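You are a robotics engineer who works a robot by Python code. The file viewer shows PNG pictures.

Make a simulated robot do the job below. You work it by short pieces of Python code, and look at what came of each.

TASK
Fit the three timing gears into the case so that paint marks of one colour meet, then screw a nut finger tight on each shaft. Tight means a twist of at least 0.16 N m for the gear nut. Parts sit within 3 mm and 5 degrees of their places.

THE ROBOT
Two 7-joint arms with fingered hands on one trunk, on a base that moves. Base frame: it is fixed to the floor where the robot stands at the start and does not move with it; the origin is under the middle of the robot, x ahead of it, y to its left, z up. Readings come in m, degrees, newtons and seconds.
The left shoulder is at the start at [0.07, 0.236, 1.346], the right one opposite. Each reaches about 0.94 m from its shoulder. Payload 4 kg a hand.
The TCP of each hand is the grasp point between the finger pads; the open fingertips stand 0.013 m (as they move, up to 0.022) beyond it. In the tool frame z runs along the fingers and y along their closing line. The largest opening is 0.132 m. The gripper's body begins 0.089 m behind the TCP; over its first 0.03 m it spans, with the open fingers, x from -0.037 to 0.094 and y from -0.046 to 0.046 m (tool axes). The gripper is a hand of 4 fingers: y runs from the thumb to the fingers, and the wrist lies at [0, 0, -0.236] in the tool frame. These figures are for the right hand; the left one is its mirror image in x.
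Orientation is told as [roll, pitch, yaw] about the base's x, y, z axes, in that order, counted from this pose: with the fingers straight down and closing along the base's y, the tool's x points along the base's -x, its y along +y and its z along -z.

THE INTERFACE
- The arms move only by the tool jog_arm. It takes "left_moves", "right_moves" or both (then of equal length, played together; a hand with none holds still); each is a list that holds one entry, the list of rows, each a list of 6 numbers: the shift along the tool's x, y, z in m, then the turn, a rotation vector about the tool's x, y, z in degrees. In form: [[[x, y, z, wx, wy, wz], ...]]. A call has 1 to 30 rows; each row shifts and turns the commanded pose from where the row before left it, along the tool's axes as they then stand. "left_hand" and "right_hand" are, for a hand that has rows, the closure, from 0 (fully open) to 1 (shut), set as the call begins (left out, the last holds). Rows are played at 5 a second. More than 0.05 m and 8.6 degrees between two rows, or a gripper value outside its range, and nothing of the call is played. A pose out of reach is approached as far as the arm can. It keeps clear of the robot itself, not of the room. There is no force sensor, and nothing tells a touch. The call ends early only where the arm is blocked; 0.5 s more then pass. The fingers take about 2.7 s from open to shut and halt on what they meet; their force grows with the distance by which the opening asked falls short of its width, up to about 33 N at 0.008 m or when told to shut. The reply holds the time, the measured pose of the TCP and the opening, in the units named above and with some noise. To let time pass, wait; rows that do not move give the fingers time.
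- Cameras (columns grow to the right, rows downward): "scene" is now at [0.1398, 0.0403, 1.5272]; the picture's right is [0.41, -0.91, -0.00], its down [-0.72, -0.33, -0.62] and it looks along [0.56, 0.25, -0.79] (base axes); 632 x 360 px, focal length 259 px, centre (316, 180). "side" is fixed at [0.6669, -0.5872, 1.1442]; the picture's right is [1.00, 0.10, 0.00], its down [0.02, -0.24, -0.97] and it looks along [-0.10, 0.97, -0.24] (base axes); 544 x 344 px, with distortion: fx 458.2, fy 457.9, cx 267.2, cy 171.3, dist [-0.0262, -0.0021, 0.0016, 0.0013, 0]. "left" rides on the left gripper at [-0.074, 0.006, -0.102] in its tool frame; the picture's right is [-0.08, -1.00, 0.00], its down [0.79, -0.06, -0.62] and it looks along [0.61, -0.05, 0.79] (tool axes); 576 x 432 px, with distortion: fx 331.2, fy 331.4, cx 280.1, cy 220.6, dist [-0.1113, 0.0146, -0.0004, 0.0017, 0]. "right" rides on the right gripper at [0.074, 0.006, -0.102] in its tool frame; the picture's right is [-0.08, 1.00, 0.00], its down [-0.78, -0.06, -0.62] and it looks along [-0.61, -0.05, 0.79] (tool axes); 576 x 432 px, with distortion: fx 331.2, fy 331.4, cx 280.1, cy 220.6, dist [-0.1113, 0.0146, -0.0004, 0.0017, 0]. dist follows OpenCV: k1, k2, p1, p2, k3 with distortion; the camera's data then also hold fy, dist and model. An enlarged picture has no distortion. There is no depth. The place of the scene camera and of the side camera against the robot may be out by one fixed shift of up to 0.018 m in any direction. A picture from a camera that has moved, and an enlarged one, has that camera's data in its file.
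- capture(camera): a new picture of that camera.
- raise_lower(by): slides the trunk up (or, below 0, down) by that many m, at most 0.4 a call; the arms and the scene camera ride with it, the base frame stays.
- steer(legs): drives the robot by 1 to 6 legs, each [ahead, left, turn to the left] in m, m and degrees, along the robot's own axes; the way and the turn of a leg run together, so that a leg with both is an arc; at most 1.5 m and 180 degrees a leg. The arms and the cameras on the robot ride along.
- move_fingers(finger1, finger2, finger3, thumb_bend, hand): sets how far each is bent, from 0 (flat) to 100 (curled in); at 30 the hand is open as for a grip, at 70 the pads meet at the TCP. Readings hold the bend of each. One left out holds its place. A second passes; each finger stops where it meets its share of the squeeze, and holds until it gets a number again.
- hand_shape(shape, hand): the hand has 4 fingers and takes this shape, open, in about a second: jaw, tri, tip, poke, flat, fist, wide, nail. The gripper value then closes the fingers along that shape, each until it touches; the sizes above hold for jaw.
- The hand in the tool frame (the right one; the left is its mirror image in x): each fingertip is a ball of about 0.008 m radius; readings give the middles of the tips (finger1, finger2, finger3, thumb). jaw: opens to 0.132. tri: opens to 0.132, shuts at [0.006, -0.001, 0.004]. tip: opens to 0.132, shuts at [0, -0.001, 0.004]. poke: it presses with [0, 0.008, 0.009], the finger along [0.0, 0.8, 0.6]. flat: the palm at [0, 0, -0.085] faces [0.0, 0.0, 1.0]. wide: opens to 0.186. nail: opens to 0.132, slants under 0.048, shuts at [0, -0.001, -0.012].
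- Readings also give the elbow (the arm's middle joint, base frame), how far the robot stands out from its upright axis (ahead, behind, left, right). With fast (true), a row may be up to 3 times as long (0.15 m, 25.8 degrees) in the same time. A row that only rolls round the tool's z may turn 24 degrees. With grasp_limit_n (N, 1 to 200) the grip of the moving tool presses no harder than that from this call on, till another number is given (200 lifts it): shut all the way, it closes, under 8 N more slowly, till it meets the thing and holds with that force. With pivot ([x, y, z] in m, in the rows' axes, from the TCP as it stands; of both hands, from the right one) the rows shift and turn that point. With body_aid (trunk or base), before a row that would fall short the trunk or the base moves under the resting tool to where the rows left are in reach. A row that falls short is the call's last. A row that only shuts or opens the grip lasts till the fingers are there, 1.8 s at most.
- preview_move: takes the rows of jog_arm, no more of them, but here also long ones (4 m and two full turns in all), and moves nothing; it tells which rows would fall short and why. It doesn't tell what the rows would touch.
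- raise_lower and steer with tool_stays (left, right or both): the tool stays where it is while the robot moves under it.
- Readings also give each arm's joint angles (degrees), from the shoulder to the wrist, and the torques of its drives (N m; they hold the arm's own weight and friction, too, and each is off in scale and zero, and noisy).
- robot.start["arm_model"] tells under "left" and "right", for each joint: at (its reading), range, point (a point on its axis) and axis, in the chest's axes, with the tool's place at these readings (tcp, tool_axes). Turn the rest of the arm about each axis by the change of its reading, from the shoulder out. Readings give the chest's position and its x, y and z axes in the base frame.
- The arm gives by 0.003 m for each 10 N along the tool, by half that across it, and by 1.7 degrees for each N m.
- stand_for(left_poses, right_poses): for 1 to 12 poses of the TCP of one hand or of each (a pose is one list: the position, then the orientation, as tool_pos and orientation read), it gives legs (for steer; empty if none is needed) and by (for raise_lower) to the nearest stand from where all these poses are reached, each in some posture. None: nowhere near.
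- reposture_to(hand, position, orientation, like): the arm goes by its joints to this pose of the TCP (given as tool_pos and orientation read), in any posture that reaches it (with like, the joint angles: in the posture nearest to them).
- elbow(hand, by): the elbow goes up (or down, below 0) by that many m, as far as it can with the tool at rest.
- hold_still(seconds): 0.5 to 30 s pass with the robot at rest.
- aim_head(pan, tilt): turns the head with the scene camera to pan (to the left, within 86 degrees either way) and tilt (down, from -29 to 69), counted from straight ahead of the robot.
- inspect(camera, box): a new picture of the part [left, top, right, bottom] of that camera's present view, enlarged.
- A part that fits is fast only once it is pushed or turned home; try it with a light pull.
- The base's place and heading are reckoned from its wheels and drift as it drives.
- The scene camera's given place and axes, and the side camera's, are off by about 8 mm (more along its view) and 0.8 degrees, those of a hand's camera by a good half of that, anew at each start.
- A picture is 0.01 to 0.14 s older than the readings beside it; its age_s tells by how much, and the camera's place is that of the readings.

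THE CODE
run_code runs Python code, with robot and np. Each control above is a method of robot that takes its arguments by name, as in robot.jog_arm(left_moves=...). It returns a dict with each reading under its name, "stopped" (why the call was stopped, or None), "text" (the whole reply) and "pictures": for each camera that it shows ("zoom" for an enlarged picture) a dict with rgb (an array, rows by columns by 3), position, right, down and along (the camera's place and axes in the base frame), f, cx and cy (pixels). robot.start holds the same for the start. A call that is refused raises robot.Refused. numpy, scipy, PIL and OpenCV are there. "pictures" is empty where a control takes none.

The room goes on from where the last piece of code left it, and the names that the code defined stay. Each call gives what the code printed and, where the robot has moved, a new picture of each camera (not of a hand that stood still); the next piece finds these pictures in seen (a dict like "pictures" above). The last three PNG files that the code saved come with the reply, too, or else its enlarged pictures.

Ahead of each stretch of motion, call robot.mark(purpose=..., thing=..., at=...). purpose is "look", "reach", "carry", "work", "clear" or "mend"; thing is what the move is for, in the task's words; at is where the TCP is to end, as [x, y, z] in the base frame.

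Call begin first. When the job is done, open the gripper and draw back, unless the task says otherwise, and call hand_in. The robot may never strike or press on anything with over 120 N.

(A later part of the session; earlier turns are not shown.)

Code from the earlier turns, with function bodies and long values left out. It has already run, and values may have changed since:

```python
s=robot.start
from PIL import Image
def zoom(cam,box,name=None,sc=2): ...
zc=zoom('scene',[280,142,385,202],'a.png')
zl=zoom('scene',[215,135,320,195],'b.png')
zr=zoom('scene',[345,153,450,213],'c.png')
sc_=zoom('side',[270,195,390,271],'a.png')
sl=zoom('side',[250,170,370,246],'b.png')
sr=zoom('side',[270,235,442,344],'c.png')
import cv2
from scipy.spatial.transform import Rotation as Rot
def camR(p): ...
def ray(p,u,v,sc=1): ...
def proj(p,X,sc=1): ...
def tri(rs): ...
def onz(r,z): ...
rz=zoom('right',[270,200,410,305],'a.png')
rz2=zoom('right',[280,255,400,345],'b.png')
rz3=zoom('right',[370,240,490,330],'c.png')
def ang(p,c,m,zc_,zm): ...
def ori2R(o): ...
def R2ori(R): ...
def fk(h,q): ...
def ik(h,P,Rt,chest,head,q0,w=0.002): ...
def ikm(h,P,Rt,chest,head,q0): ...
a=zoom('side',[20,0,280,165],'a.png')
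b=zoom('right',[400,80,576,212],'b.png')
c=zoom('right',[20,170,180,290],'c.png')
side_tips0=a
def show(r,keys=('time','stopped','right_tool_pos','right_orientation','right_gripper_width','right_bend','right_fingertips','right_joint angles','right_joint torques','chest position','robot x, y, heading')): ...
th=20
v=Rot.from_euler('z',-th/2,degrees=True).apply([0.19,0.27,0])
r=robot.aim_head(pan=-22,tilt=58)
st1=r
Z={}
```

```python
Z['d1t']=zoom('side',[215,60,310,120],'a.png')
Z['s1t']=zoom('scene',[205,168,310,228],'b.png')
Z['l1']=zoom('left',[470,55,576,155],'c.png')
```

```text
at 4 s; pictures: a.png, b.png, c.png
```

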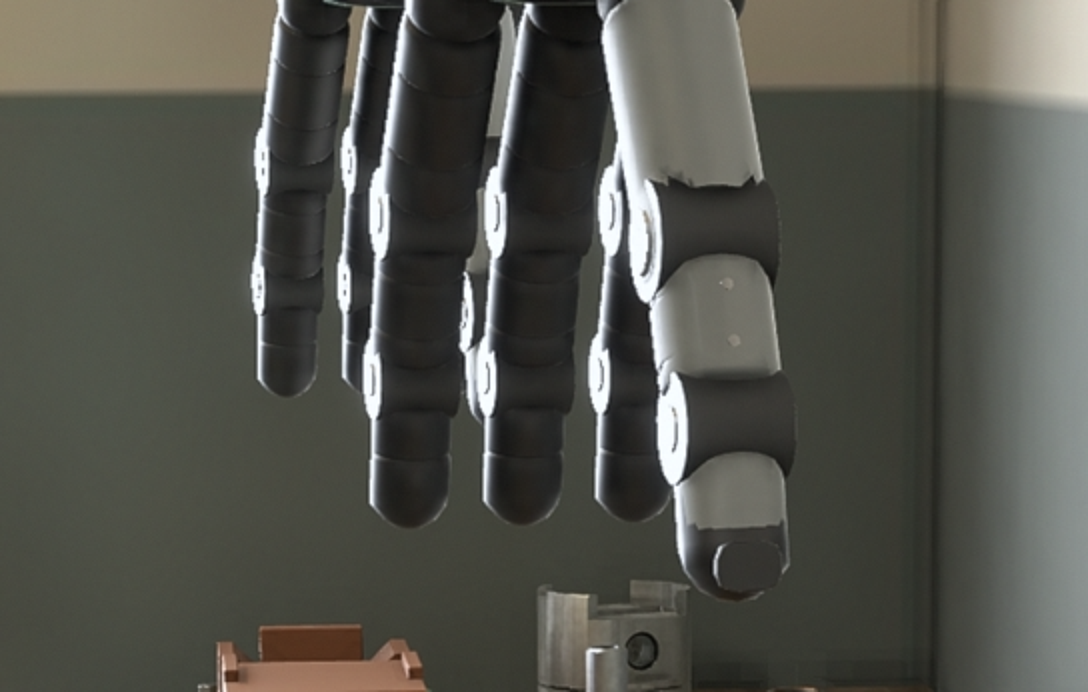

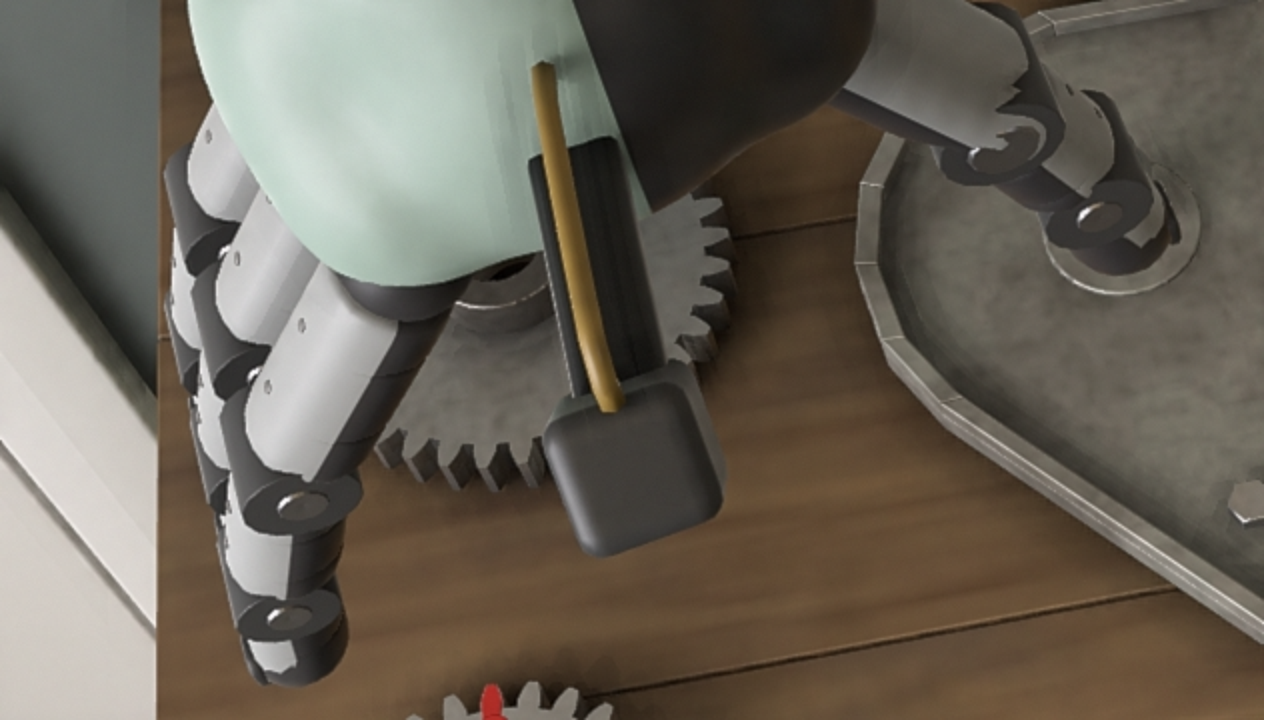

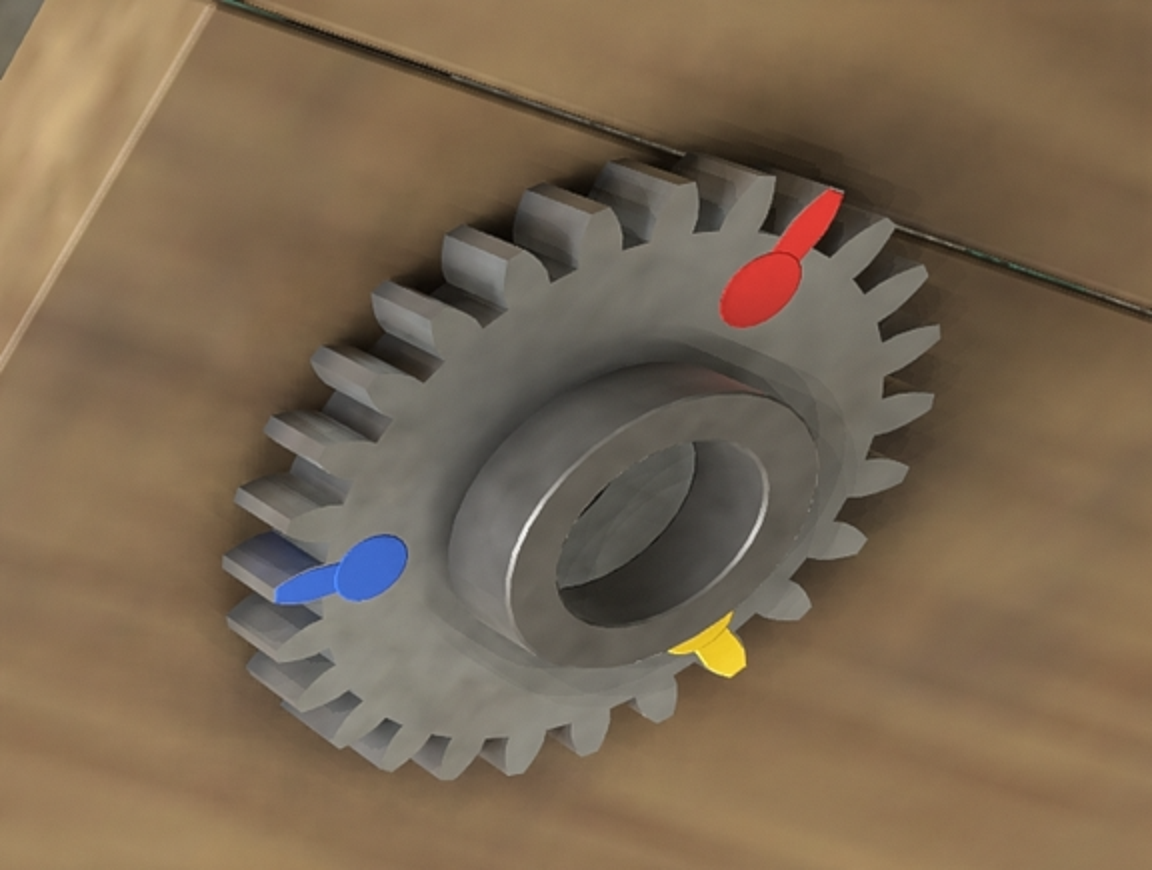

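```python
from scipy.ndimage import map_coordinates, gaussian_filter
PR={}   # name -> [value array, prior mean, prior sigma]
def addp(n,v,sig,mean=None):
    v=np.atleast_1d(np.array(v,float)); PR[n]=[v.copy(),v.copy() if mean is None else np.atleast_1d(np.array(mean,float)),np.ones_like(v)*np.array(sig,float)]
def vals(): return {k:v[0] for k,v in PR.items()}
D2=np.pi/180
def reg(p,cam,pose=None,stand0=False):
    p['cam']=cam;p['pose']=pose;p['stand0']=stand0;p['R']=camR(p)
    if pose and pose not in PR: addp(pose,np.zeros(6),[3e-4]*3+[0.06*D2]*3)
    return p
def rv(v): return cv2.Rodrigues(np.array(v,float))[0]
def drift(V,X):
    d=V['D']; return (X-np.array([0.6,0.2,0]))@rv([0,0,d[2]]).T+np.array([0.6+d[0],0.2+d[1],0])
def campose(p,V,rel=False):
    e=V[p['cam']]; R=p['R']@rv(e[3:]); t=p['position']+p['R']@e[:3]
    if rel: return R,t
    if p['pose']:
        n=V[p['pose']]; R=rv(n[3:])@R; t=t+n[:3]
    if p['stand0']:
        R=rv([0,0,V['D'][2]])@R; t=drift(V,t)
    return R,t
def P2(p,X,V=None,sc=2):
    V=V or vals(); R,t=campose(p,V); c=(np.atleast_2d(X)-t)@R
    return (np.c_[c[:,0]/c[:,2]*p['f']+p['cx'],c[:,1]/c[:,2]*p['f']+p['cy']]+0.5)*sc-0.5
def RAY(p,u,v,V=None,sc=2):
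    V=V or vals(); R,t=campose(p,V)
    d=R@np.array([((u+.5)/sc-.5-p['cx'])/p['f'],((v+.5)/sc-.5-p['cy'])/p['f'],1]); return t,d/np.linalg.norm(d)
OBS={}
def obs_pt(key,p,fn,uv,sig=2.0):
    uv=np.array(uv,float).reshape(-1,2)
    OBS[key]=lambda V:((P2(p,fn(V),V)-uv)/sig).ravel()
def solve(free=None,keys=None,verbose=True,loss='soft_l1'):
    names=[n for n in PR if free is None or n in free]; keys=list(OBS) if keys is None else keys
    x0=np.concatenate([(PR[n][0]-PR[n][1])/PR[n][2] for n in names]); V=dict(vals())
    idx=np.cumsum([0]+[len(PR[n][0]) for n in names])
    def setv(x):
        for i,n in enumerate(names): V[n]=PR[n][1]+PR[n][2]*x[idx[i]:idx[i+1]]
    class Tr(dict):
        def __getitem__(s_,k): s_.used.add(k); return dict.__getitem__(s_,k)
    deps={}
    for k in keys:
        T=Tr(V);T.used=set();OBS[k](T);deps[k]=T.used
    x=x0
    for it in range(12):
        setv(x); rs=[OBS[k](V) for k in keys]; off=np.cumsum([0]+[len(r) for r in rs]); r=np.concatenate(rs)
        J=np.zeros((len(r),len(x)))
        for i,n in enumerate(names):
            ks=[j for j,k in enumerate(keys) if n in deps[k]]
            if not ks: continue
            for c in range(len(PR[n][0])):
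                old=V[n]; h=1e-6/PR[n][2][c]; nv=old.copy(); nv[c]+=1e-6; V[n]=nv
                for j in ks: J[off[j]:off[j+1],idx[i]+c]=(OBS[keys[j]](V)-rs[j])/h
                V[n]=old
        dx=np.zeros(len(x))
        for _ in range(6):
            w=1/np.sqrt(1+((r+J@dx)/1.5)**2)
            H=(J.T*w)@J+np.eye(len(x)); dx=-np.linalg.solve(H,(J.T*w)@r+x)
        x=x+dx
        if np.abs(J@dx).max()<0.02: break
    setv(x); C=np.linalg.inv(H); global SD
    SD={n:np.sqrt(np.diag(C))[idx[i]:idx[i+1]]*PR[n][2] for i,n in enumerate(names)}
    for n in names: PR[n][0]=V[n]
    if verbose:
        bad={k:round(float(np.sqrt(np.mean(OBS[k](V)**2))),1) for k in keys}
        print('iters',it,'rms>1.3:',{k:v for k,v in bad.items() if v>1.3})
def pp(*ns):
    for n in ns: print(n,np.round(PR[n][0]*1000,2),'+-',np.round(SD.get(n,0*PR[n][0])*1000,2))
addp('D',[0,0,0],[0.01,0.01,1*D2])
addp('scene0',np.zeros(6),[0.012]*3+[0.7*D2]*3); addp('scene',np.zeros(6),[0.012]*3+[0.7*D2]*3); addp('side',np.zeros(6),[0.015]*3+[1*D2]*3)
addp('right',np.zeros(6),[0.003]*3+[0.4*D2]*3); addp('left',np.zeros(6),[0.003]*3+[0.4*D2]*3)
for p in (zc,zl,zr): reg(p,'scene0')
for p in (sc_,sl,sr,side_tips0,Z['d1t']): reg(p,'side')
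for p in (rz,rz2,rz3,b,c): reg(p,'right','p0',True)
tipb,tipc=b,c
for k in ('r1a','r1b','r1c'): reg(Z[k],'right','p1')
for k in ('s1a','s1b','s1c','s1t'): reg(Z[k],'scene','ps1')
reg(Z['l1'],'left','pl1')
for n,v in dict(SI=[.70,.244],SY=[.767,.178],SR=[.74,.328],pin=[.6366,.233],b1=[.8,.26],b2=[.658,.295],b3=[.679,.181],n1=[.64,.0765],n2=[.65,.03],n3=[.66,-.02]).items(): addp(n,v,0.05)
for n,v in dict(zS=.856,zP=.84,zB=.8195,zW=.815,zN=.8266,zH=.833,zF=.819).items(): addp(n,v,0.05)
addp('gI',[.573,.47,135*D2],[.05,.05,.3]);addp('gY',[.728,.483,129*D2],[.05,.05,.3]);addp('gR',[.806,.02,35.5*D2],[.05,.05,.3])
def pt(n,z): return lambda V:np.r_[V[n][:2],V[z]]
picks={'zc':(zc,{('SR','zS'):(387,102),('SI','zS'):(594,276),('SY','zS'):(887,191),('pin','zP'):(540,484),('b1','zB'):(661,124),('b2','zB'):(373,405),('b3','zB'):(762,480),('SR','zW'):(390,195),('SI','zW'):(591,363),('SY','zW'):(875,283)}),
'sc':(sc_,{('SR','zS'):(701,63),('SI','zS'):(545,175),('SY','zS'):(899,295),('pin','zP'):(232,254),('b1','zB'):(1001,324),('b2','zB'):(336,252),('b3','zB'):(433,451),('SR','zW'):(696,226),('SI','zW'):(541,356),('SY','zW'):(890,490)}),
'r1a':(Z['r1a'],{('SI','zS'):(506,551),('SR','zS'):(862,765),('SY','zS'):(232,710),('pin','zP'):(467,229),('b1','zB'):(629,802),('b2','zB'):(787,372),('b3','zB'):(274,323),('SI','zW'):(567,476),('SR','zW'):(890,680)}),
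's1a':(Z['s1a'],{('SI','zS'):(616,303),('SY','zS'):(821,115),('pin','zP'):(664,527),('b1','zB'):(548,100),('b2','zB'):(447,495),('b3','zB'):(827,426),('SI','zW'):(614,368),('SY','zW'):(812,186),('n1','zN'):(1203,523)}),
'zr':(zr,{('n1','zN'):(297,559),('gR','zH'):(653,182)}),'zl':(zl,{('gI','zH'):(481,475)}),
'sr':(sr,{('n1','zN'):(153,194),('n2','zN'):(183,287),('n3','zN'):(217,393),('gR','zH'):(882,299)}),'sl':(sl,{('gI','zH'):(208,196),('gY','zH'):(795,191)}),
'rz':(rz,{('n3','zN'):(243,437),('n2','zN'):(533,383),('n1','zN'):(833,325)}),'rz2':(rz2,{('gR','zH'):(477,604)}),'rz3':(rz3,{('SY','zS'):(605,643)}),
'r1b':(Z['r1b'],{('gI','zH'):(586,523)}),'r1c':(Z['r1c'],{('gY','zH'):(592,554)}),'s1b':(Z['s1b'],{('gI','zH'):(602,480)}),
's1c':(Z['s1c'],{('gR','zH'):(529,146),('n1','zN'):(447,579),('n2','zN'):(594,551),('n3','zN'):(740,522)}),'l1':(Z['l1'],{('gI','zH'):(662,534)})}
for k,(p,d) in picks.items():
    for (n,z),uv in d.items(): obs_pt(f'{k}.{n}.{z}',p,pt(n,z),uv)
def tool(r): return np.array(r['right_tool_pos']),ori2R(r['right_orientation'])
TIPS=np.array([[0.023,0.074,0.005],[0,0.074,0.005],[-0.023,0.074,0.005],[0,-0.0755,0.004]])
def tipw(r,tips,pose,st0=False):
    t,R=tool(r)
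    def f(V):
        X=tips@R.T+t+V[pose][:3]
        return drift(V,X) if st0 else X
    return f
obs_pt('tips0',side_tips0,tipw(s,TIPS[:3],'p0',True),[(417,531),(481,531),(546,533)],1.5)
obs_pt('tips1',Z['d1t'],tipw(st1,TIPS[:3],'p1'),[(409,488),(522,485),(634,482)],3)
def obs_ball(key,p,r,ctr,rad,uvs,sig=0.0005):
    t,R=tool(r); X=t+R@ctr; uvs=np.array(uvs,float)
    dc=np.c_[((uvs[:,0]+.5)/2-.5-p['cx'])/p['f'],((uvs[:,1]+.5)/2-.5-p['cy'])/p['f'],np.ones(len(uvs))]; dc/=np.linalg.norm(dc,axis=1)[:,None]
    def f(V):
        Rc,tc=campose(p,V,True); return (np.linalg.norm(np.cross(dc@Rc.T,X-tc),axis=1)-rad)/sig
    OBS[key]=f
obs_ball('f1',tipb,s,TIPS[0],0.0082,[(364,375),(380,305),(420,260),(470,230),(545,216),(600,232)],0.0008)
obs_ball('f2',tipb,s,TIPS[1],0.0082,[(276,680),(290,630),(330,590),(400,566)],0.0008)
obs_ball('th',tipc,s,TIPS[3],0.0095,[(470,172),(560,167),(640,187),(700,235),(728,300)],0.001)
solve(); pp(*PR)
```

```text
iters 2 rms>1.3: {'r1a.SY.zS': 1.7}
D [-0.09 -1.4   4.78] +- [1.78 2.37 3.39]
scene0 [  1.95  -0.6    2.65   7.52 -16.69   0.96] +- [4.46 4.29 3.92 4.62 4.74 3.19]
scene [ -3.2    1.49   3.75   9.31 -13.03   1.32] +- [4.16 4.02 2.84 5.29 5.31 3.64]
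side [ 2.2   6.41 11.54  5.57 -2.63  4.97] +- [4.02 1.27 6.   1.17 3.78 1.91]
right [  0.68   0.48   2.58 -10.08  -0.64   5.01] +- [0.63 0.48 0.65 2.34 3.15 2.98]
left [ 0.95  2.6   0.08 -4.63  1.56  4.42] +- [2.57 2.3  2.67 5.89 5.23 6.24]
p0 [-0.   -0.    0.04  0.08 -0.51 -0.02] +- [0.3  0.3  0.29 1.02 0.95 1.04]
p1 [ 0.01  0.01 -0.05  0.    0.2  -0.09] +- [0.3  0.3  0.29 1.02 0.95 1.03]
ps1 [ 0.    0.   -0.    0.08 -0.07  0.04] +- [0.3  0.3  0.3  1.04 1.04 1.04]
pl1 [-0.01 -0.02  0.02 -0.12  0.06 -0.06] +- [0.3  0.3  0.3  1.04 1.04 1.04]
SI [703.12 259.27] +- [1.36 1.27]
SY [768.56 193.25] +- [1.82 1.64]
SR [741.37 344.21] +- [1.42 1.14]
pin [637.64 247.68] +- [1.15 1.23]
b1 [801.28 277.06] +- [1.87 1.45]
b2 [659.28 310.24] +- [1.12 1.07]
b3 [680.03 195.7 ] +- [1.44 1.51]
n1 [642.08  89.99] +- [1.64 1.95]
n2 [651.16  40.69] +- [1.82 2.19]
n3 [660.09  -8.58] +- [2.   2.42]
zS [851.99] +- [1.38]
zP [836.76] +- [1.46]
zB [815.76] +- [1.57]
zW [812.01] +- [1.6]
zN [822.65] +- [1.53]
zH [829.44] +- [1.52]
zF [819.] +- [50.]
gI [ 573.43  486.2  2356.19] +- [  0.67   0.92 300.  ]
gY [ 729.66  503.07 2251.47] +- [  1.3    1.26 300.  ]
gR [808.71  35.68 619.59] +- [  2.41   2.36 300.  ]
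at 4 s; pictures: none, as the robot has not moved
```

```python
from PIL import ImageDraw
NT=dict(gI=26,gY=36,gR=36,gP=18)
PH=dict(gI=0,gY=0.5,gR=0.5,gP=0.5)   # mark direction is a tooth (0) or a gap (0.5)
addp('tooth',[0.0043,0.003],[0.001,0.0005])  # pitch thickness, addendum
addp('hubR',[0.0195,0.0195,0.0195],0.002); addp('bore',[0.0128,0.0113,0.0098],0.002); addp('hh',0.014,0.003)
addp('gP',[.6376,.2477,10*D2],[.05,.05,.3]); addp('zPF',0.826,0.05)
GI=dict(gI=0,gY=1,gR=2)
def inv(a): return np.tan(a)-a
def teeth2d(g,V):
    N=NT[g]; rp=N*0.0015; rb=rp*np.cos(20*D2); t,ad=V['tooth']
    rr=np.array([rp-0.0005,rp+0.0007,rp+0.0019]); ha=t/2/rp+inv(20*D2)-inv(np.arccos(rb/rr))
    k=(np.arange(N)+PH[g])*2*np.pi/N
    A=np.concatenate([(k[:,None]+ha).ravel(),(k[:,None]-ha).ravel(),k]); Rr=np.concatenate([np.tile(rr,N),np.tile(rr,N),np.full(N,rp+ad)])
    na=np.concatenate([(k[:,None]+ha+np.array([75,68,62])*D2).ravel(),(k[:,None]-ha-np.array([75,68,62])*D2).ravel(),k])
    return np.c_[Rr*np.cos(A),Rr*np.sin(A),0*A],np.c_[np.cos(na),np.sin(na),0*A]
def circ(r,n=48):
    A=np.arange(n)*2*np.pi/n; N=np.c_[np.cos(A),np.sin(A),0*A]; return N*r,N
def gear_frame(name,zname):
    def f(V): q=V[name]; return rv([0,0,q[2]]),np.array([q[0],q[1],V[zname][0]])
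    return f
def curve(frame,local):
    def f(V):
        R,t=frame(V); X,N=local(V); return X@R.T+t,N@R.T
    return f
def teethL(g): return lambda V:teeth2d(g,V)
def hubL(g,which):
    def f(V):
        X,N=circ(V[which][GI[g]]); return X+np.array([0,0,V['hh'][0]]),N
    return f
EDG={}
def obs_edge(key,p,cv,rng=6,sig=1.5,thr=2.5,mask=None,neff=25,pol=0):
    V=vals(); X,N=cv(V); uv=P2(p,X,V)
    T=np.cross(N,np.cross(N[0],N[len(N)//5+1])); T/=np.linalg.norm(T,axis=1)[:,None]
    tg=P2(p,X+T*1e-4,V)-uv; tg/=np.linalg.norm(tg,axis=1)[:,None]; n=np.c_[-tg[:,1],tg[:,0]]
    n*=np.sign(((P2(p,X+N*1e-4,V)-uv)*n).sum(1))[:,None]
    if 'g' not in p: p['g']=[gaussian_filter(p['rgb'][...,i].astype(float),0.7) for i in range(3)]
    ss=np.arange(-rng-1,rng+1.01,0.5)
    prof=0
    for o in (-2,0,2):
        S=(uv[:,None,:]+ss[None,:,None]*n[:,None,:]+o*tg[:,None,:]+0.5)/2-0.5
        prof=prof+np.stack([map_coordinates(g,[S[...,1],S[...,0]],order=3,mode='nearest') for g in p['g']],-1)/3
    dv=(prof[:,2:]-prof[:,:-2]); G=np.sqrt((dv**2).mean(-1)); s2=ss[1:-1]
    if pol: G=G*(np.sign(dv.sum(-1))==pol)
    j=G.argmax(1); ii=np.arange(len(j)); H,W=p['rgb'].shape[:2]
    ok=(j>0)&(j<len(s2)-1)&(G[ii,j]>thr)&(uv[:,0]>8)&(uv[:,1]>8)&(uv[:,0]<2*W-8)&(uv[:,1]<2*H-8)
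    if mask is not None: ok&=mask(uv)
    j=np.clip(j,1,len(s2)-2); den=G[ii,j-1]-2*G[ii,j]+G[ii,j+1]; off=s2[j]+0.5*0.5*(G[ii,j-1]-G[ii,j+1])/np.where(den==0,-1,den)
    tgt=(uv+off[:,None]*n)[ok]; n=n[ok]; sg=sig*max(1,np.sqrt(ok.sum()/neff))
    if ok.sum()<3: OBS.pop(key,None); return 0
    def f(V):
        d=((P2(p,cv(V)[0][ok],V)-tgt)*n).sum(1)/sig
        return 1.5*np.arcsinh(d/1.5)*sig/sg
    OBS[key]=f; EDG[key]=(p,cv,tgt); return int(ok.sum())
def overlay(p,name,curves=(),pts=(),keys=()):
    im=Image.fromarray(p['rgb']).resize((p['rgb'].shape[1]*2,p['rgb'].shape[0]*2),Image.BICUBIC); d=ImageDraw.Draw(im); V=vals()
    for cv in curves:
        for u,v in P2(p,cv(V)[0],V): d.ellipse([u-1,v-1,u+1,v+1],fill=(0,255,0))
    for k in keys:
        for u,v in EDG[k][2]: d.point([u,v],fill=(255,0,255))
    for X in pts:
        for u,v in P2(p,X,V): d.line([u-6,v,u+6,v],fill=(0,255,255)); d.line([u,v-6,u,v+6],fill=(0,255,255))
    im.save(name)
def gcurves(g,frame): return [curve(frame,teethL(g)),curve(frame,hubL(g,'hubR')),curve(frame,hubL(g,'bore'))]
FR={g:gear_frame(g,'zF') for g in GI}; FR['gP']=gear_frame('gP','zPF')
OBS['hh']=lambda V:(V['zH']-V['zF']-V['hh'])/5e-5
OBS['gP=pin']=lambda V:(V['gP'][:2]-V['pin'])/5e-5
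def mk(g,r,da=0): 
    def f(V): R,t=FR[g](V); return R@np.array([r*np.cos(da),r*np.sin(da),0])+t
    return f
t26=2*np.pi/26
obs_pt('m1',Z['r1b'],mk('gI',0.042),(911,313),4);obs_pt('m2',Z['r1b'],mk('gI',0.042,9*t26),(261,317),4);obs_pt('m3',Z['r1b'],mk('gI',0.042,17*t26),(470,829),4)
obs_pt('m4',Z['r1c'],mk('gY',0.057,5*D2),(995,346),4);obs_pt('m5',Z['r1c'],mk('gY',0.057,-5*D2),(1009,405),4)
obs_pt('m6',rz2,mk('gR',0.057,5*D2),(661,665),4);obs_pt('m7',rz2,mk('gR',0.057,-5*D2),(613,687),4)
obs_pt('m8',Z['r1a'],mk('gP',0.030,10*D2),(538,358),4);obs_pt('m9',Z['r1a'],mk('gP',0.030,-10*D2),(490,353),4)
obs_pt('m10',Z['s1a'],mk('gP',0.030,10*D2),(626,457),4);obs_pt('m11',Z['s1a'],mk('gP',0.030,-10*D2),(660,450),4)
obs_pt('m12',Z['s1b'],mk('gI',0.042),(470,627),4);obs_pt('m13',Z['l1'],mk('gI',0.042),(275,597),4)
solve()
GV=[('r1b',Z['r1b'],'gI'),('s1b',Z['s1b'],'gI'),('l1',Z['l1'],'gI'),('zl',zl,'gI'),('r1c',Z['r1c'],'gY'),('rz2',rz2,'gR'),('s1c',Z['s1c'],'gR'),('r1a',Z['r1a'],'gP'),('s1a',Z['s1a'],'gP'),('zc',zc,'gP')]
for rng in (7,4,3):
    for k,p,g in GV:
        obs_edge(f'e.{k}.{g}.t',p,curve(FR[g],teethL(g)),rng=rng,sig=1.0)
        if g!='gP':
            for w in('hubR','bore'): obs_edge(f'e.{k}.{g}.{w}',p,curve(FR[g],hubL(g,w)),rng=rng,sig=1.5,neff=10)
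    solve()
pp('tooth','hubR','bore','hh','zF','zH','zPF','zW','zS','gI','gY','gR','gP','SI','SY','SR','right')
overlay(Z['r1b'],'a.png',gcurves('gI',FR['gI']));overlay(Z['r1c'],'b.png',gcurves('gY',FR['gY']));overlay(Z['r1a'],'c.png',[curve(FR['gP'],teethL('gP'))],[pt(n,'zS')(vals()) for n in('SI','SY','SR')])
```

```text
iters 2 rms>1.3: {'r1a.SY.zS': 1.8}
iters 4 rms>1.3: {'r1a.SY.zS': 3.0, 'r1a.pin.zP': 1.9, 'r1b.gI.zH': 1.5}
iters 3 rms>1.3: {'r1a.SY.zS': 2.9, 'r1a.pin.zP': 1.9, 'r1b.gI.zH': 1.7}
iters 1 rms>1.3: {'r1a.SY.zS': 2.9, 'r1a.pin.zP': 1.9, 'r1b.gI.zH': 1.7}
tooth [4.62 2.91] +- [0.07 0.09]
hubR [18.6  18.49 18.66] +- [0.06 0.08 0.12]
bore [12.53 11.15  9.43] +- [0.05 0.09 0.11]
hh [13.87] +- [0.07]
zF [815.55] +- [0.75]
zH [829.42] +- [0.73]
zPF [827.54] +- [0.78]
zW [812.21] +- [0.8]
zS [852.28] +- [0.72]
gI [ 573.65  486.94 2337.96] +- [0.49 0.59 3.06]
gY [ 729.96  503.8  2187.03] +- [0.61 0.84 3.11]
gR [808.51  36.7  617.55] +- [1.44 1.32 3.35]
gP [638.06 248.09 179.9 ] +- [0.79 0.79 3.28]
SI [702.97 259.82] +- [0.82 0.89]
SY [768.49 194.06] +- [1.04 1.08]
SR [741.16 344.67] +- [0.73 0.92]
right [ 0.04  0.63  2.05 -9.09  2.17  7.25] +- [0.48 0.34 0.53 1.13 2.16 2.46]
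at 4 s; pictures: a.png, b.png, c.png
```

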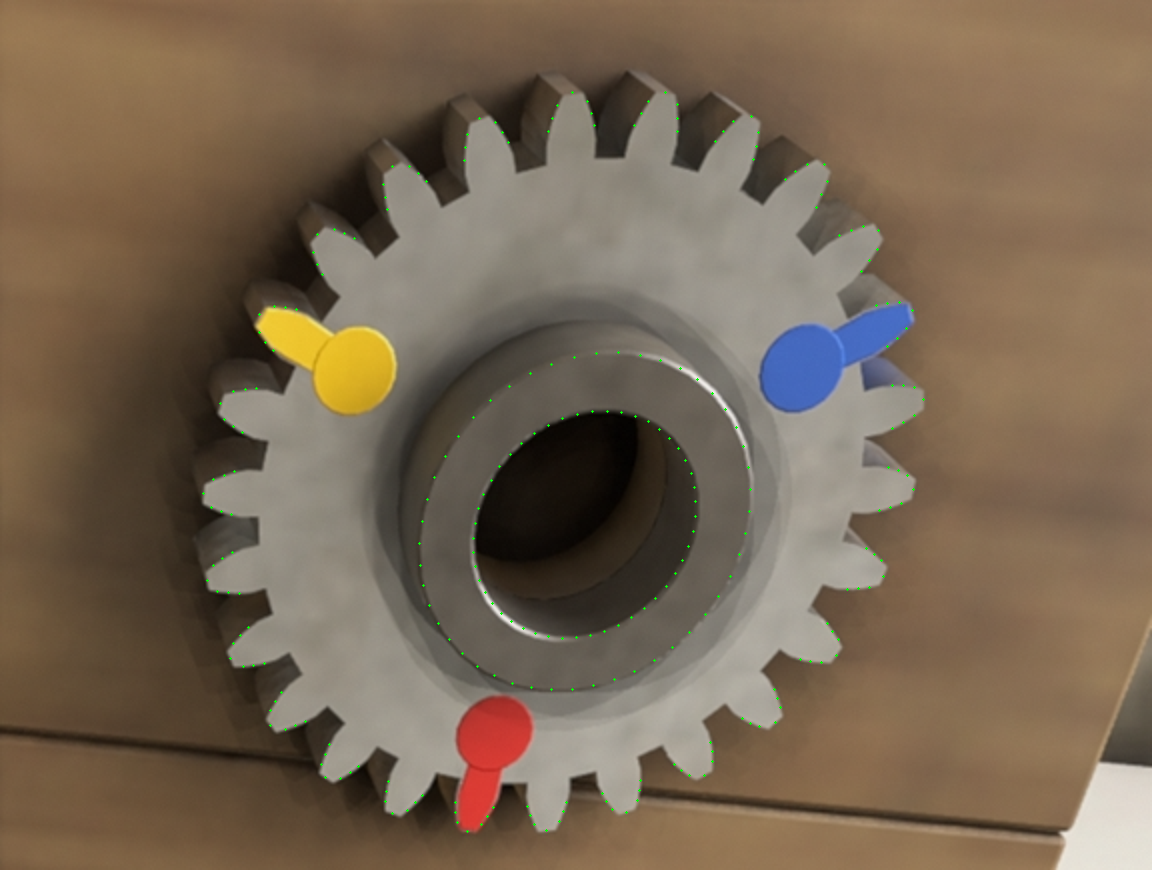

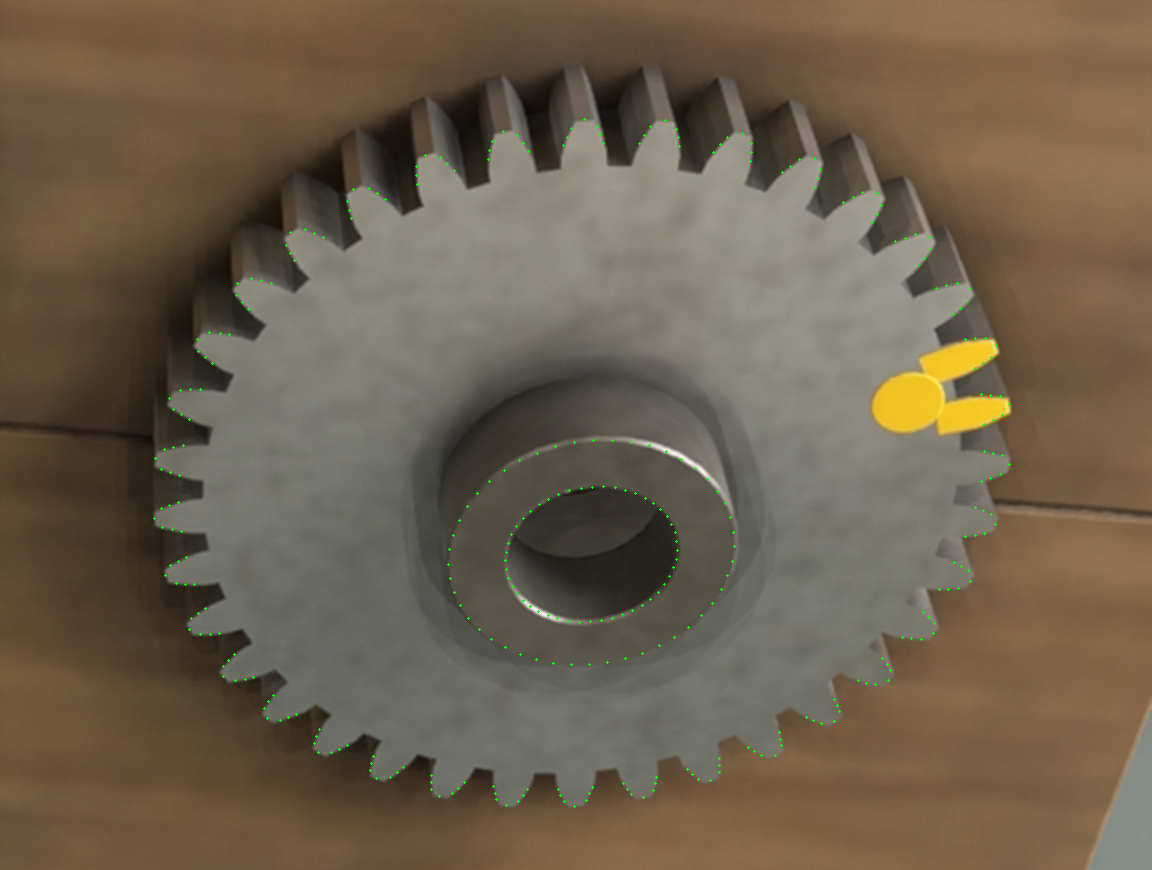

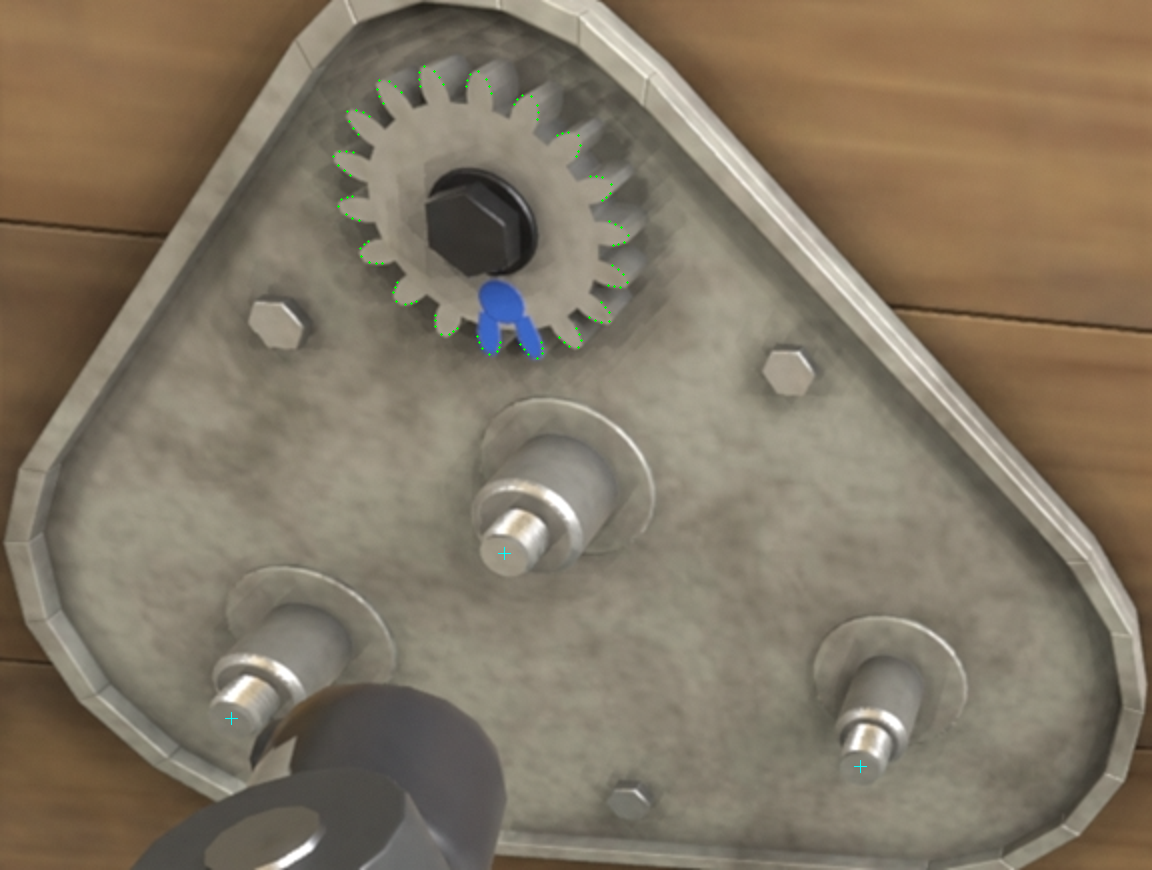

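```python
from scipy.interpolate import PchipInterpolator
CMD={'p':np.array([0.57355,0.397,1.05145]),'o':np.array([-0.05,0.2,20.6])}
LOG=[]
def rows_from(poses):
    p=CMD['p'];R=ori2R(CMD['o']);rows=[]
    for q in poses:
        R2=ori2R(q[3:]); rows.append([float(x) for x in np.r_[R.T@(q[:3]-p),np.degrees(Rot.from_matrix(R.T@R2).as_rotvec())]]); p=q[:3];R=R2
    return rows
def plan(wps,v=0.04,w=8.0,ease=True):
    W=np.array([np.r_[CMD['p'],CMD['o']]]+[np.r_[x[:3],0,0,x[3]] if len(x)==4 else np.array(x,float) for x in wps])
    d=np.diff(W,axis=0); T=np.r_[0,np.cumsum(np.maximum(np.maximum(np.linalg.norm(d[:,:3],axis=1)/v,np.linalg.norm(d[:,3:],axis=1)/w),1e-3))]
    f=PchipInterpolator(T,W); tt=np.linspace(0,T[-1],400); Q=f(tt); dq=np.diff(Q,axis=0)
    S=np.r_[0,np.cumsum(np.maximum(np.maximum(np.linalg.norm(dq[:,:3],axis=1)/v,np.linalg.norm(dq[:,3:],axis=1)/w),1e-9))]
    n=int(np.ceil(S[-1]-1e-6)); n=max(n,1)
    wt=np.ones(n)
    if ease and n>=3:
        wt=np.r_[0.5,np.ones(n-1),0.5]
    u=np.cumsum(wt)/wt.sum()*S[-1]
    return [f(x) for x in np.interp(u,S,tt)]
def play(poses,hand=None,quiet=False,**kw):
    global last
    first=True
    while poses:
        part,poses=poses[:30],poses[30:]
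        k=dict(right_moves=[rows_from(part)],**(kw if first else {}))
        if hand is not None and first: k['right_hand']=float(hand)
        first=False
        last=robot.jog_arm(**k); CMD['p']=np.array(part[-1][:3]);CMD['o']=np.array(part[-1][3:]); LOG.append((dict(CMD),{a:b for a,b in last.items() if a not in('pictures',)}))
        if last['stopped']: print('STOPPED',last['stopped']); break
    if not quiet: rep()
    return last
def err():
    do=(np.array(last['right_orientation'])-CMD['o']+180)%360-180
    return (np.array(last['right_tool_pos'])-CMD['p'])*1000,do
def rep():
    e,do=err()
    print('t',last['time'],'pos',last['right_tool_pos'],last['right_orientation'],'err mm',np.round(e,1),np.round(do,2),'w',last['right_gripper_width'])
    print('  tips',last['right_fingertips'],'bend',last['right_bend'])
    print('  q',last['right_joint angles'],'tau',last['right_joint torques'],'chest z',last['chest position'][2])
def prev(poses):
    t=robot.preview_move(right_moves=[rows_from(poses[:30])]); print(len(poses),'rows:',t['text'][:600])
gi=PR['gI'][0]
ps=plan([[gi[0],gi[1],0.875,-46]],v=0.035)
prev(ps)
robot.mark(purpose='reach',thing='timing gear with three paint marks',at=[float(gi[0]),float(gi[1]),0.83])
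r=play(ps,hand=0.55); st2=r
print(r['text'])
```

```text
10 rows: every row is in reach
right fingertips at the last pose, as now bent (base frame): [[0.611, 0.554, 0.87], [0.627, 0.537, 0.87], [0.643, 0.521, 0.87], [0.52, 0.434, 0.871]]
t 7.3 pos [0.5732, 0.4844, 0.8758] [0.2, -0.2, -45.8] err mm [-0.4 -2.5  0.8] [ 0.2 -0.2  0.2] w 0.0594
  tips [[0.0237, 0.0379, 0.0052], [0.0003, 0.038, 0.0054], [-0.0229, 0.0382, 0.0043], [0.0, -0.039, 0.0043]] bend [52.0, 52.0, 52.0, 52.0]
  q [84.2, -2.4, -112.6, 86.3, -67.3, -4.8, 155.5] tau [19.83, 1.34, 8.83, 0.88, -0.14, 0.12, -0.14] chest z 1.3489
time: 7.3
left_tool_pos: [0.4937, 0.7547, 1.0524]
left_orientation: [-0.2, 0.1, 20.7]
left_gripper_width: 0.1317
left_shape: jaw
left_bend: [30.0, 30.0, 30.0, 30.0]
left_fingertips: [[-0.0235, 0.0734, 0.0051], [0.0, 0.0742, 0.0053], [0.0233, 0.0739, 0.0057], [0.0007, -0.0753, 0.0041]]
left_joint angles: [-42.4, 130.6, 27.3, 117.7, -56.8, 15.4, -123.6]
left_joint torques: [11.1, 10.87, 5.53, -3.33, -0.05, -0.05, -0.06]
left_elbow: [0.2462, 0.8119, 1.5065]
right_tool_pos: [0.5732, 0.4844, 0.8758]
right_orientation: [0.2, -0.2, -45.8]
right_gripper_width: 0.0594
right_shape: jaw
right_bend: [52.0, 52.0, 52.0, 52.0]
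right_fingertips: [[0.0237, 0.0379, 0.0052], [0.0003, 0.038, 0.0054], [-0.0229, 0.0382, 0.0043], [0.0, -0.039, 0.0043]]
right_joint angles: [84.2, -2.4, -112.6, 86.3, -67.3, -4.8, 155.5]
right_joint torques: [19.83, 1.34, 8.83, 0.88, -0.14, 0.12, -0.14]
right_elbow: [0.6374, 0.232, 1.2999]
right joints allow a turn about the tool's z of: [20.0, -350.0]
trunk travel left (down, up): [-0.825, 0.115]
robot x, y, heading: [0.1819, 0.2678, 20.6]
stands out: [0.562, 0.288, 0.578, 0.297]
chest position: [0.1885, 0.271, 1.3489]
chest axes: [[0.9358, 0.3525, -0.0035], [-0.3525, 0.9358, -0.0017], [0.0027, 0.0029, 1.0]]
head pan, tilt: [-22.0, 58.0]
at 7 s; pictures: scene, right, side
```

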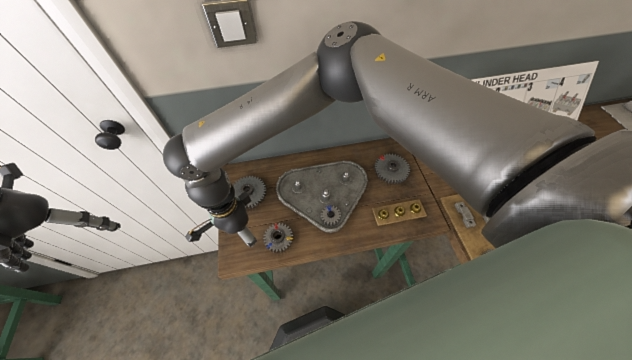

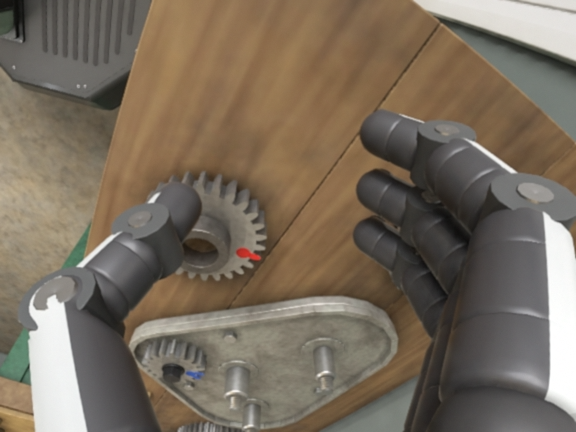

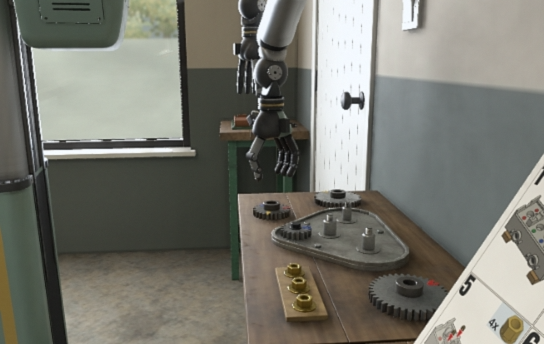

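```python
r=robot.capture(camera='right'); show(r)
Z['s2a']=reg(zoom('scene',[215,150,395,262],'a.png'),'scene','ps2')
Z['r2a']=reg(zoom('right',[135,160,295,290],'b.png'),'right','p2')
Z['d2a']=reg(zoom('side',[230,150,370,240],'c.png'),'side')
```

```text
stopped None
at 7 s; pictures: a.png, b.png, c.png
```

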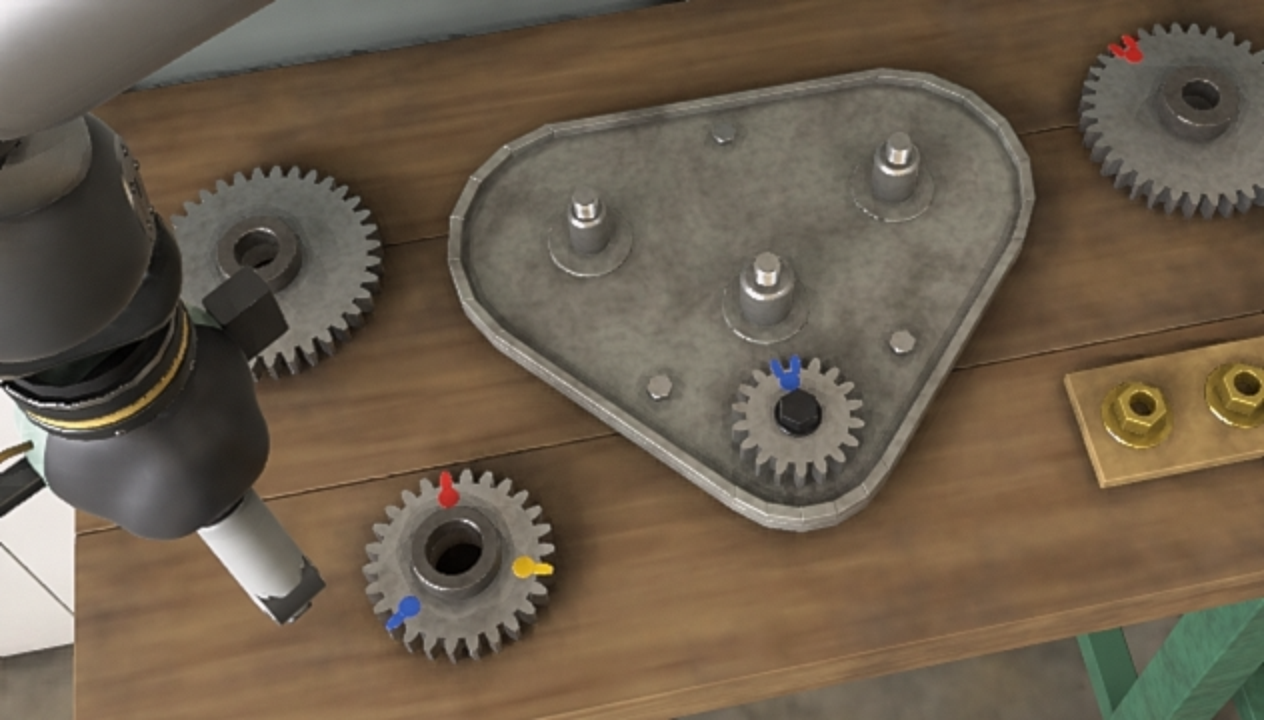

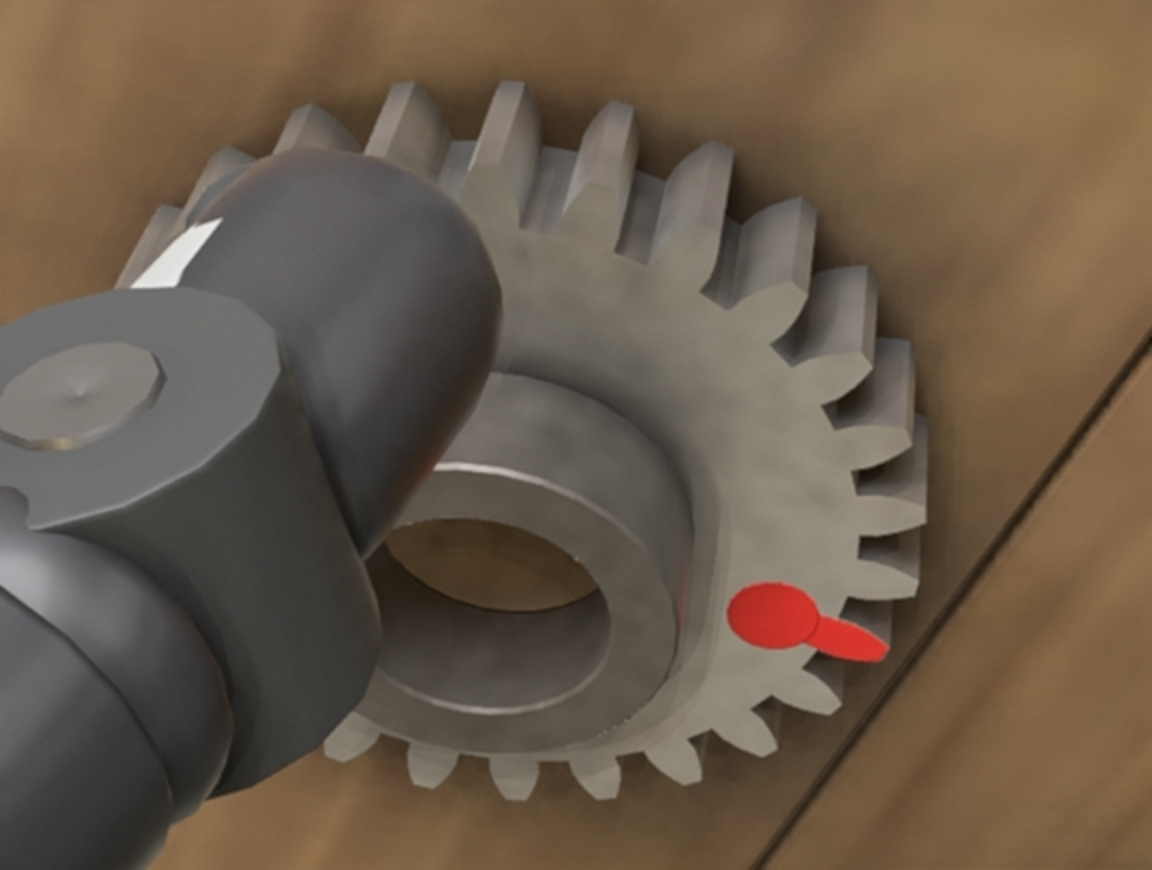

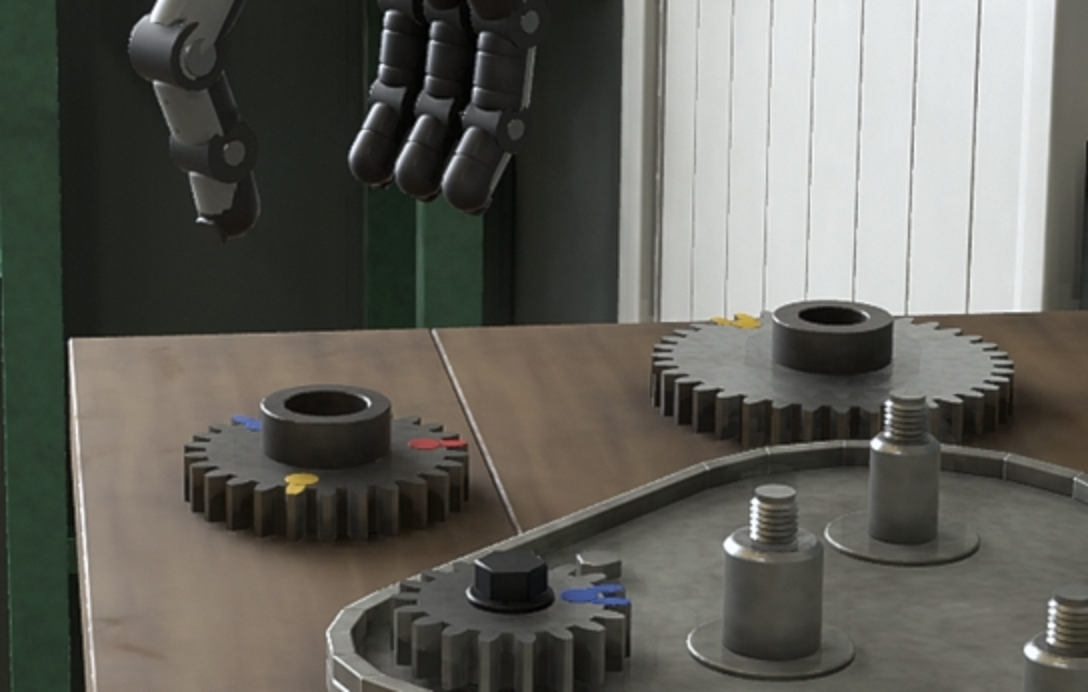

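```python
Z['r2b']=reg(zoom('right',[130,320,350,432]),'right','p2')
Z['r2t']=reg(zoom('right',[335,100,495,270],'b.png'),'right','p2')
X=onz(RAY(Z['s2a'],456,547),PR['zH'][0][0]); print(X)
addp('gI2',[X[0],X[1],137*D2],[.02,.02,.2]); FR['gI2']=gear_frame('gI2','zF')
obs_pt('s2a.gI2',Z['s2a'],pt('gI2','zH'),(456,547),3); obs_pt('d2a.gI2',Z['d2a'],pt('gI2','zH'),(325,403),2)
obs_pt('r2a.m',Z['r2a'],mk('gI2',0.042,17*t26),(886,652),4)
obs_pt('s2a.m',Z['s2a'],mk('gI2',0.042),(388,629),4)
for (n,z),uv in {('SR','zS'):(584,196),('SI','zS'):(767,263),('SY','zS'):(899,141),('b1','zB'):(722,132),('b2','zB'):(659,386),('b3','zB'):(902,340)}.items(): obs_pt(f's2a.{n}',Z['s2a'],pt(n,z),uv)
obs_pt('tips2',Z['d2a'],tipw(st2,np.array([[0.023,0.038,0.005],[0,0.038,0.005],[-0.023,0.038,0.005]]),'p2'),[(373,160),(419,173),(467,187)],2)
solve()
for rng in (7,4,3):
    obs_edge('e.s2a.gI2.t',Z['s2a'],curve(FR['gI2'],teethL('gI')),rng=min(rng,4),sig=1.0)
    mk2=lambda uv:(uv[:,0]>520)|(uv[:,1]>730)
    obs_edge('e.r2a.gI2.t',Z['r2a'],curve(FR['gI2'],teethL('gI')),rng=rng,sig=1.3,mask=mk2)
    for w in('hubR','bore'): obs_edge(f'e.r2a.gI2.{w}',Z['r2a'],curve(FR['gI2'],hubL('gI',w)),rng=rng,sig=2,neff=10,mask=lambda uv:uv[:,0]>450)
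    obs_edge('e.s2a.gP.t',Z['s2a'],curve(FR['gP'],teethL('gP')),rng=3,sig=1.0)
    solve()
pp('gI2','zF','right','p2','SI')
V=vals()
overlay(Z['r2a'],'a.png',gcurves('gI',FR['gI2']))
overlay(Z['r2b'],'c.png',[curve(FR['gP'],teethL('gP'))],[pt(n,z)(V) for n,z in(('SI','zS'),('SY','zS'),('SR','zS'),('b2','zB'),('pin','zP'))])
```

```text
[0.5784 0.3983 0.8294]
iters 1 rms>1.3: {'r1a.SY.zS': 2.9, 'r1a.pin.zP': 1.9, 'r1b.gI.zH': 1.7}
iters 3 rms>1.3: {'r1a.SY.zS': 2.8, 'r1a.pin.zP': 1.9, 'r1b.gI.zH': 1.7, 'tips2': 1.4}
iters 2 rms>1.3: {'r1a.SY.zS': 2.8, 'r1a.pin.zP': 1.9, 'r1b.gI.zH': 1.7, 'tips2': 1.4}
iters 1 rms>1.3: {'r1a.SY.zS': 2.8, 'r1a.pin.zP': 1.9, 'r1b.gI.zH': 1.7, 'tips2': 1.4}
gI2 [ 578.41  398.64 2386.89] +- [0.43 0.43 3.02]
zF [815.43] +- [0.48]
right [ 0.4   0.44  2.17 -9.15  1.09  8.64] +- [0.44 0.32 0.44 1.03 1.95 2.27]
p2 [-0.24  0.26 -0.01  0.81 -0.3   0.72] +- [0.27 0.27 0.26 0.89 0.95 0.96]
SI [702.96 259.2 ] +- [0.75 0.66]
at 7 s; pictures: b.png, a.png, c.png
```

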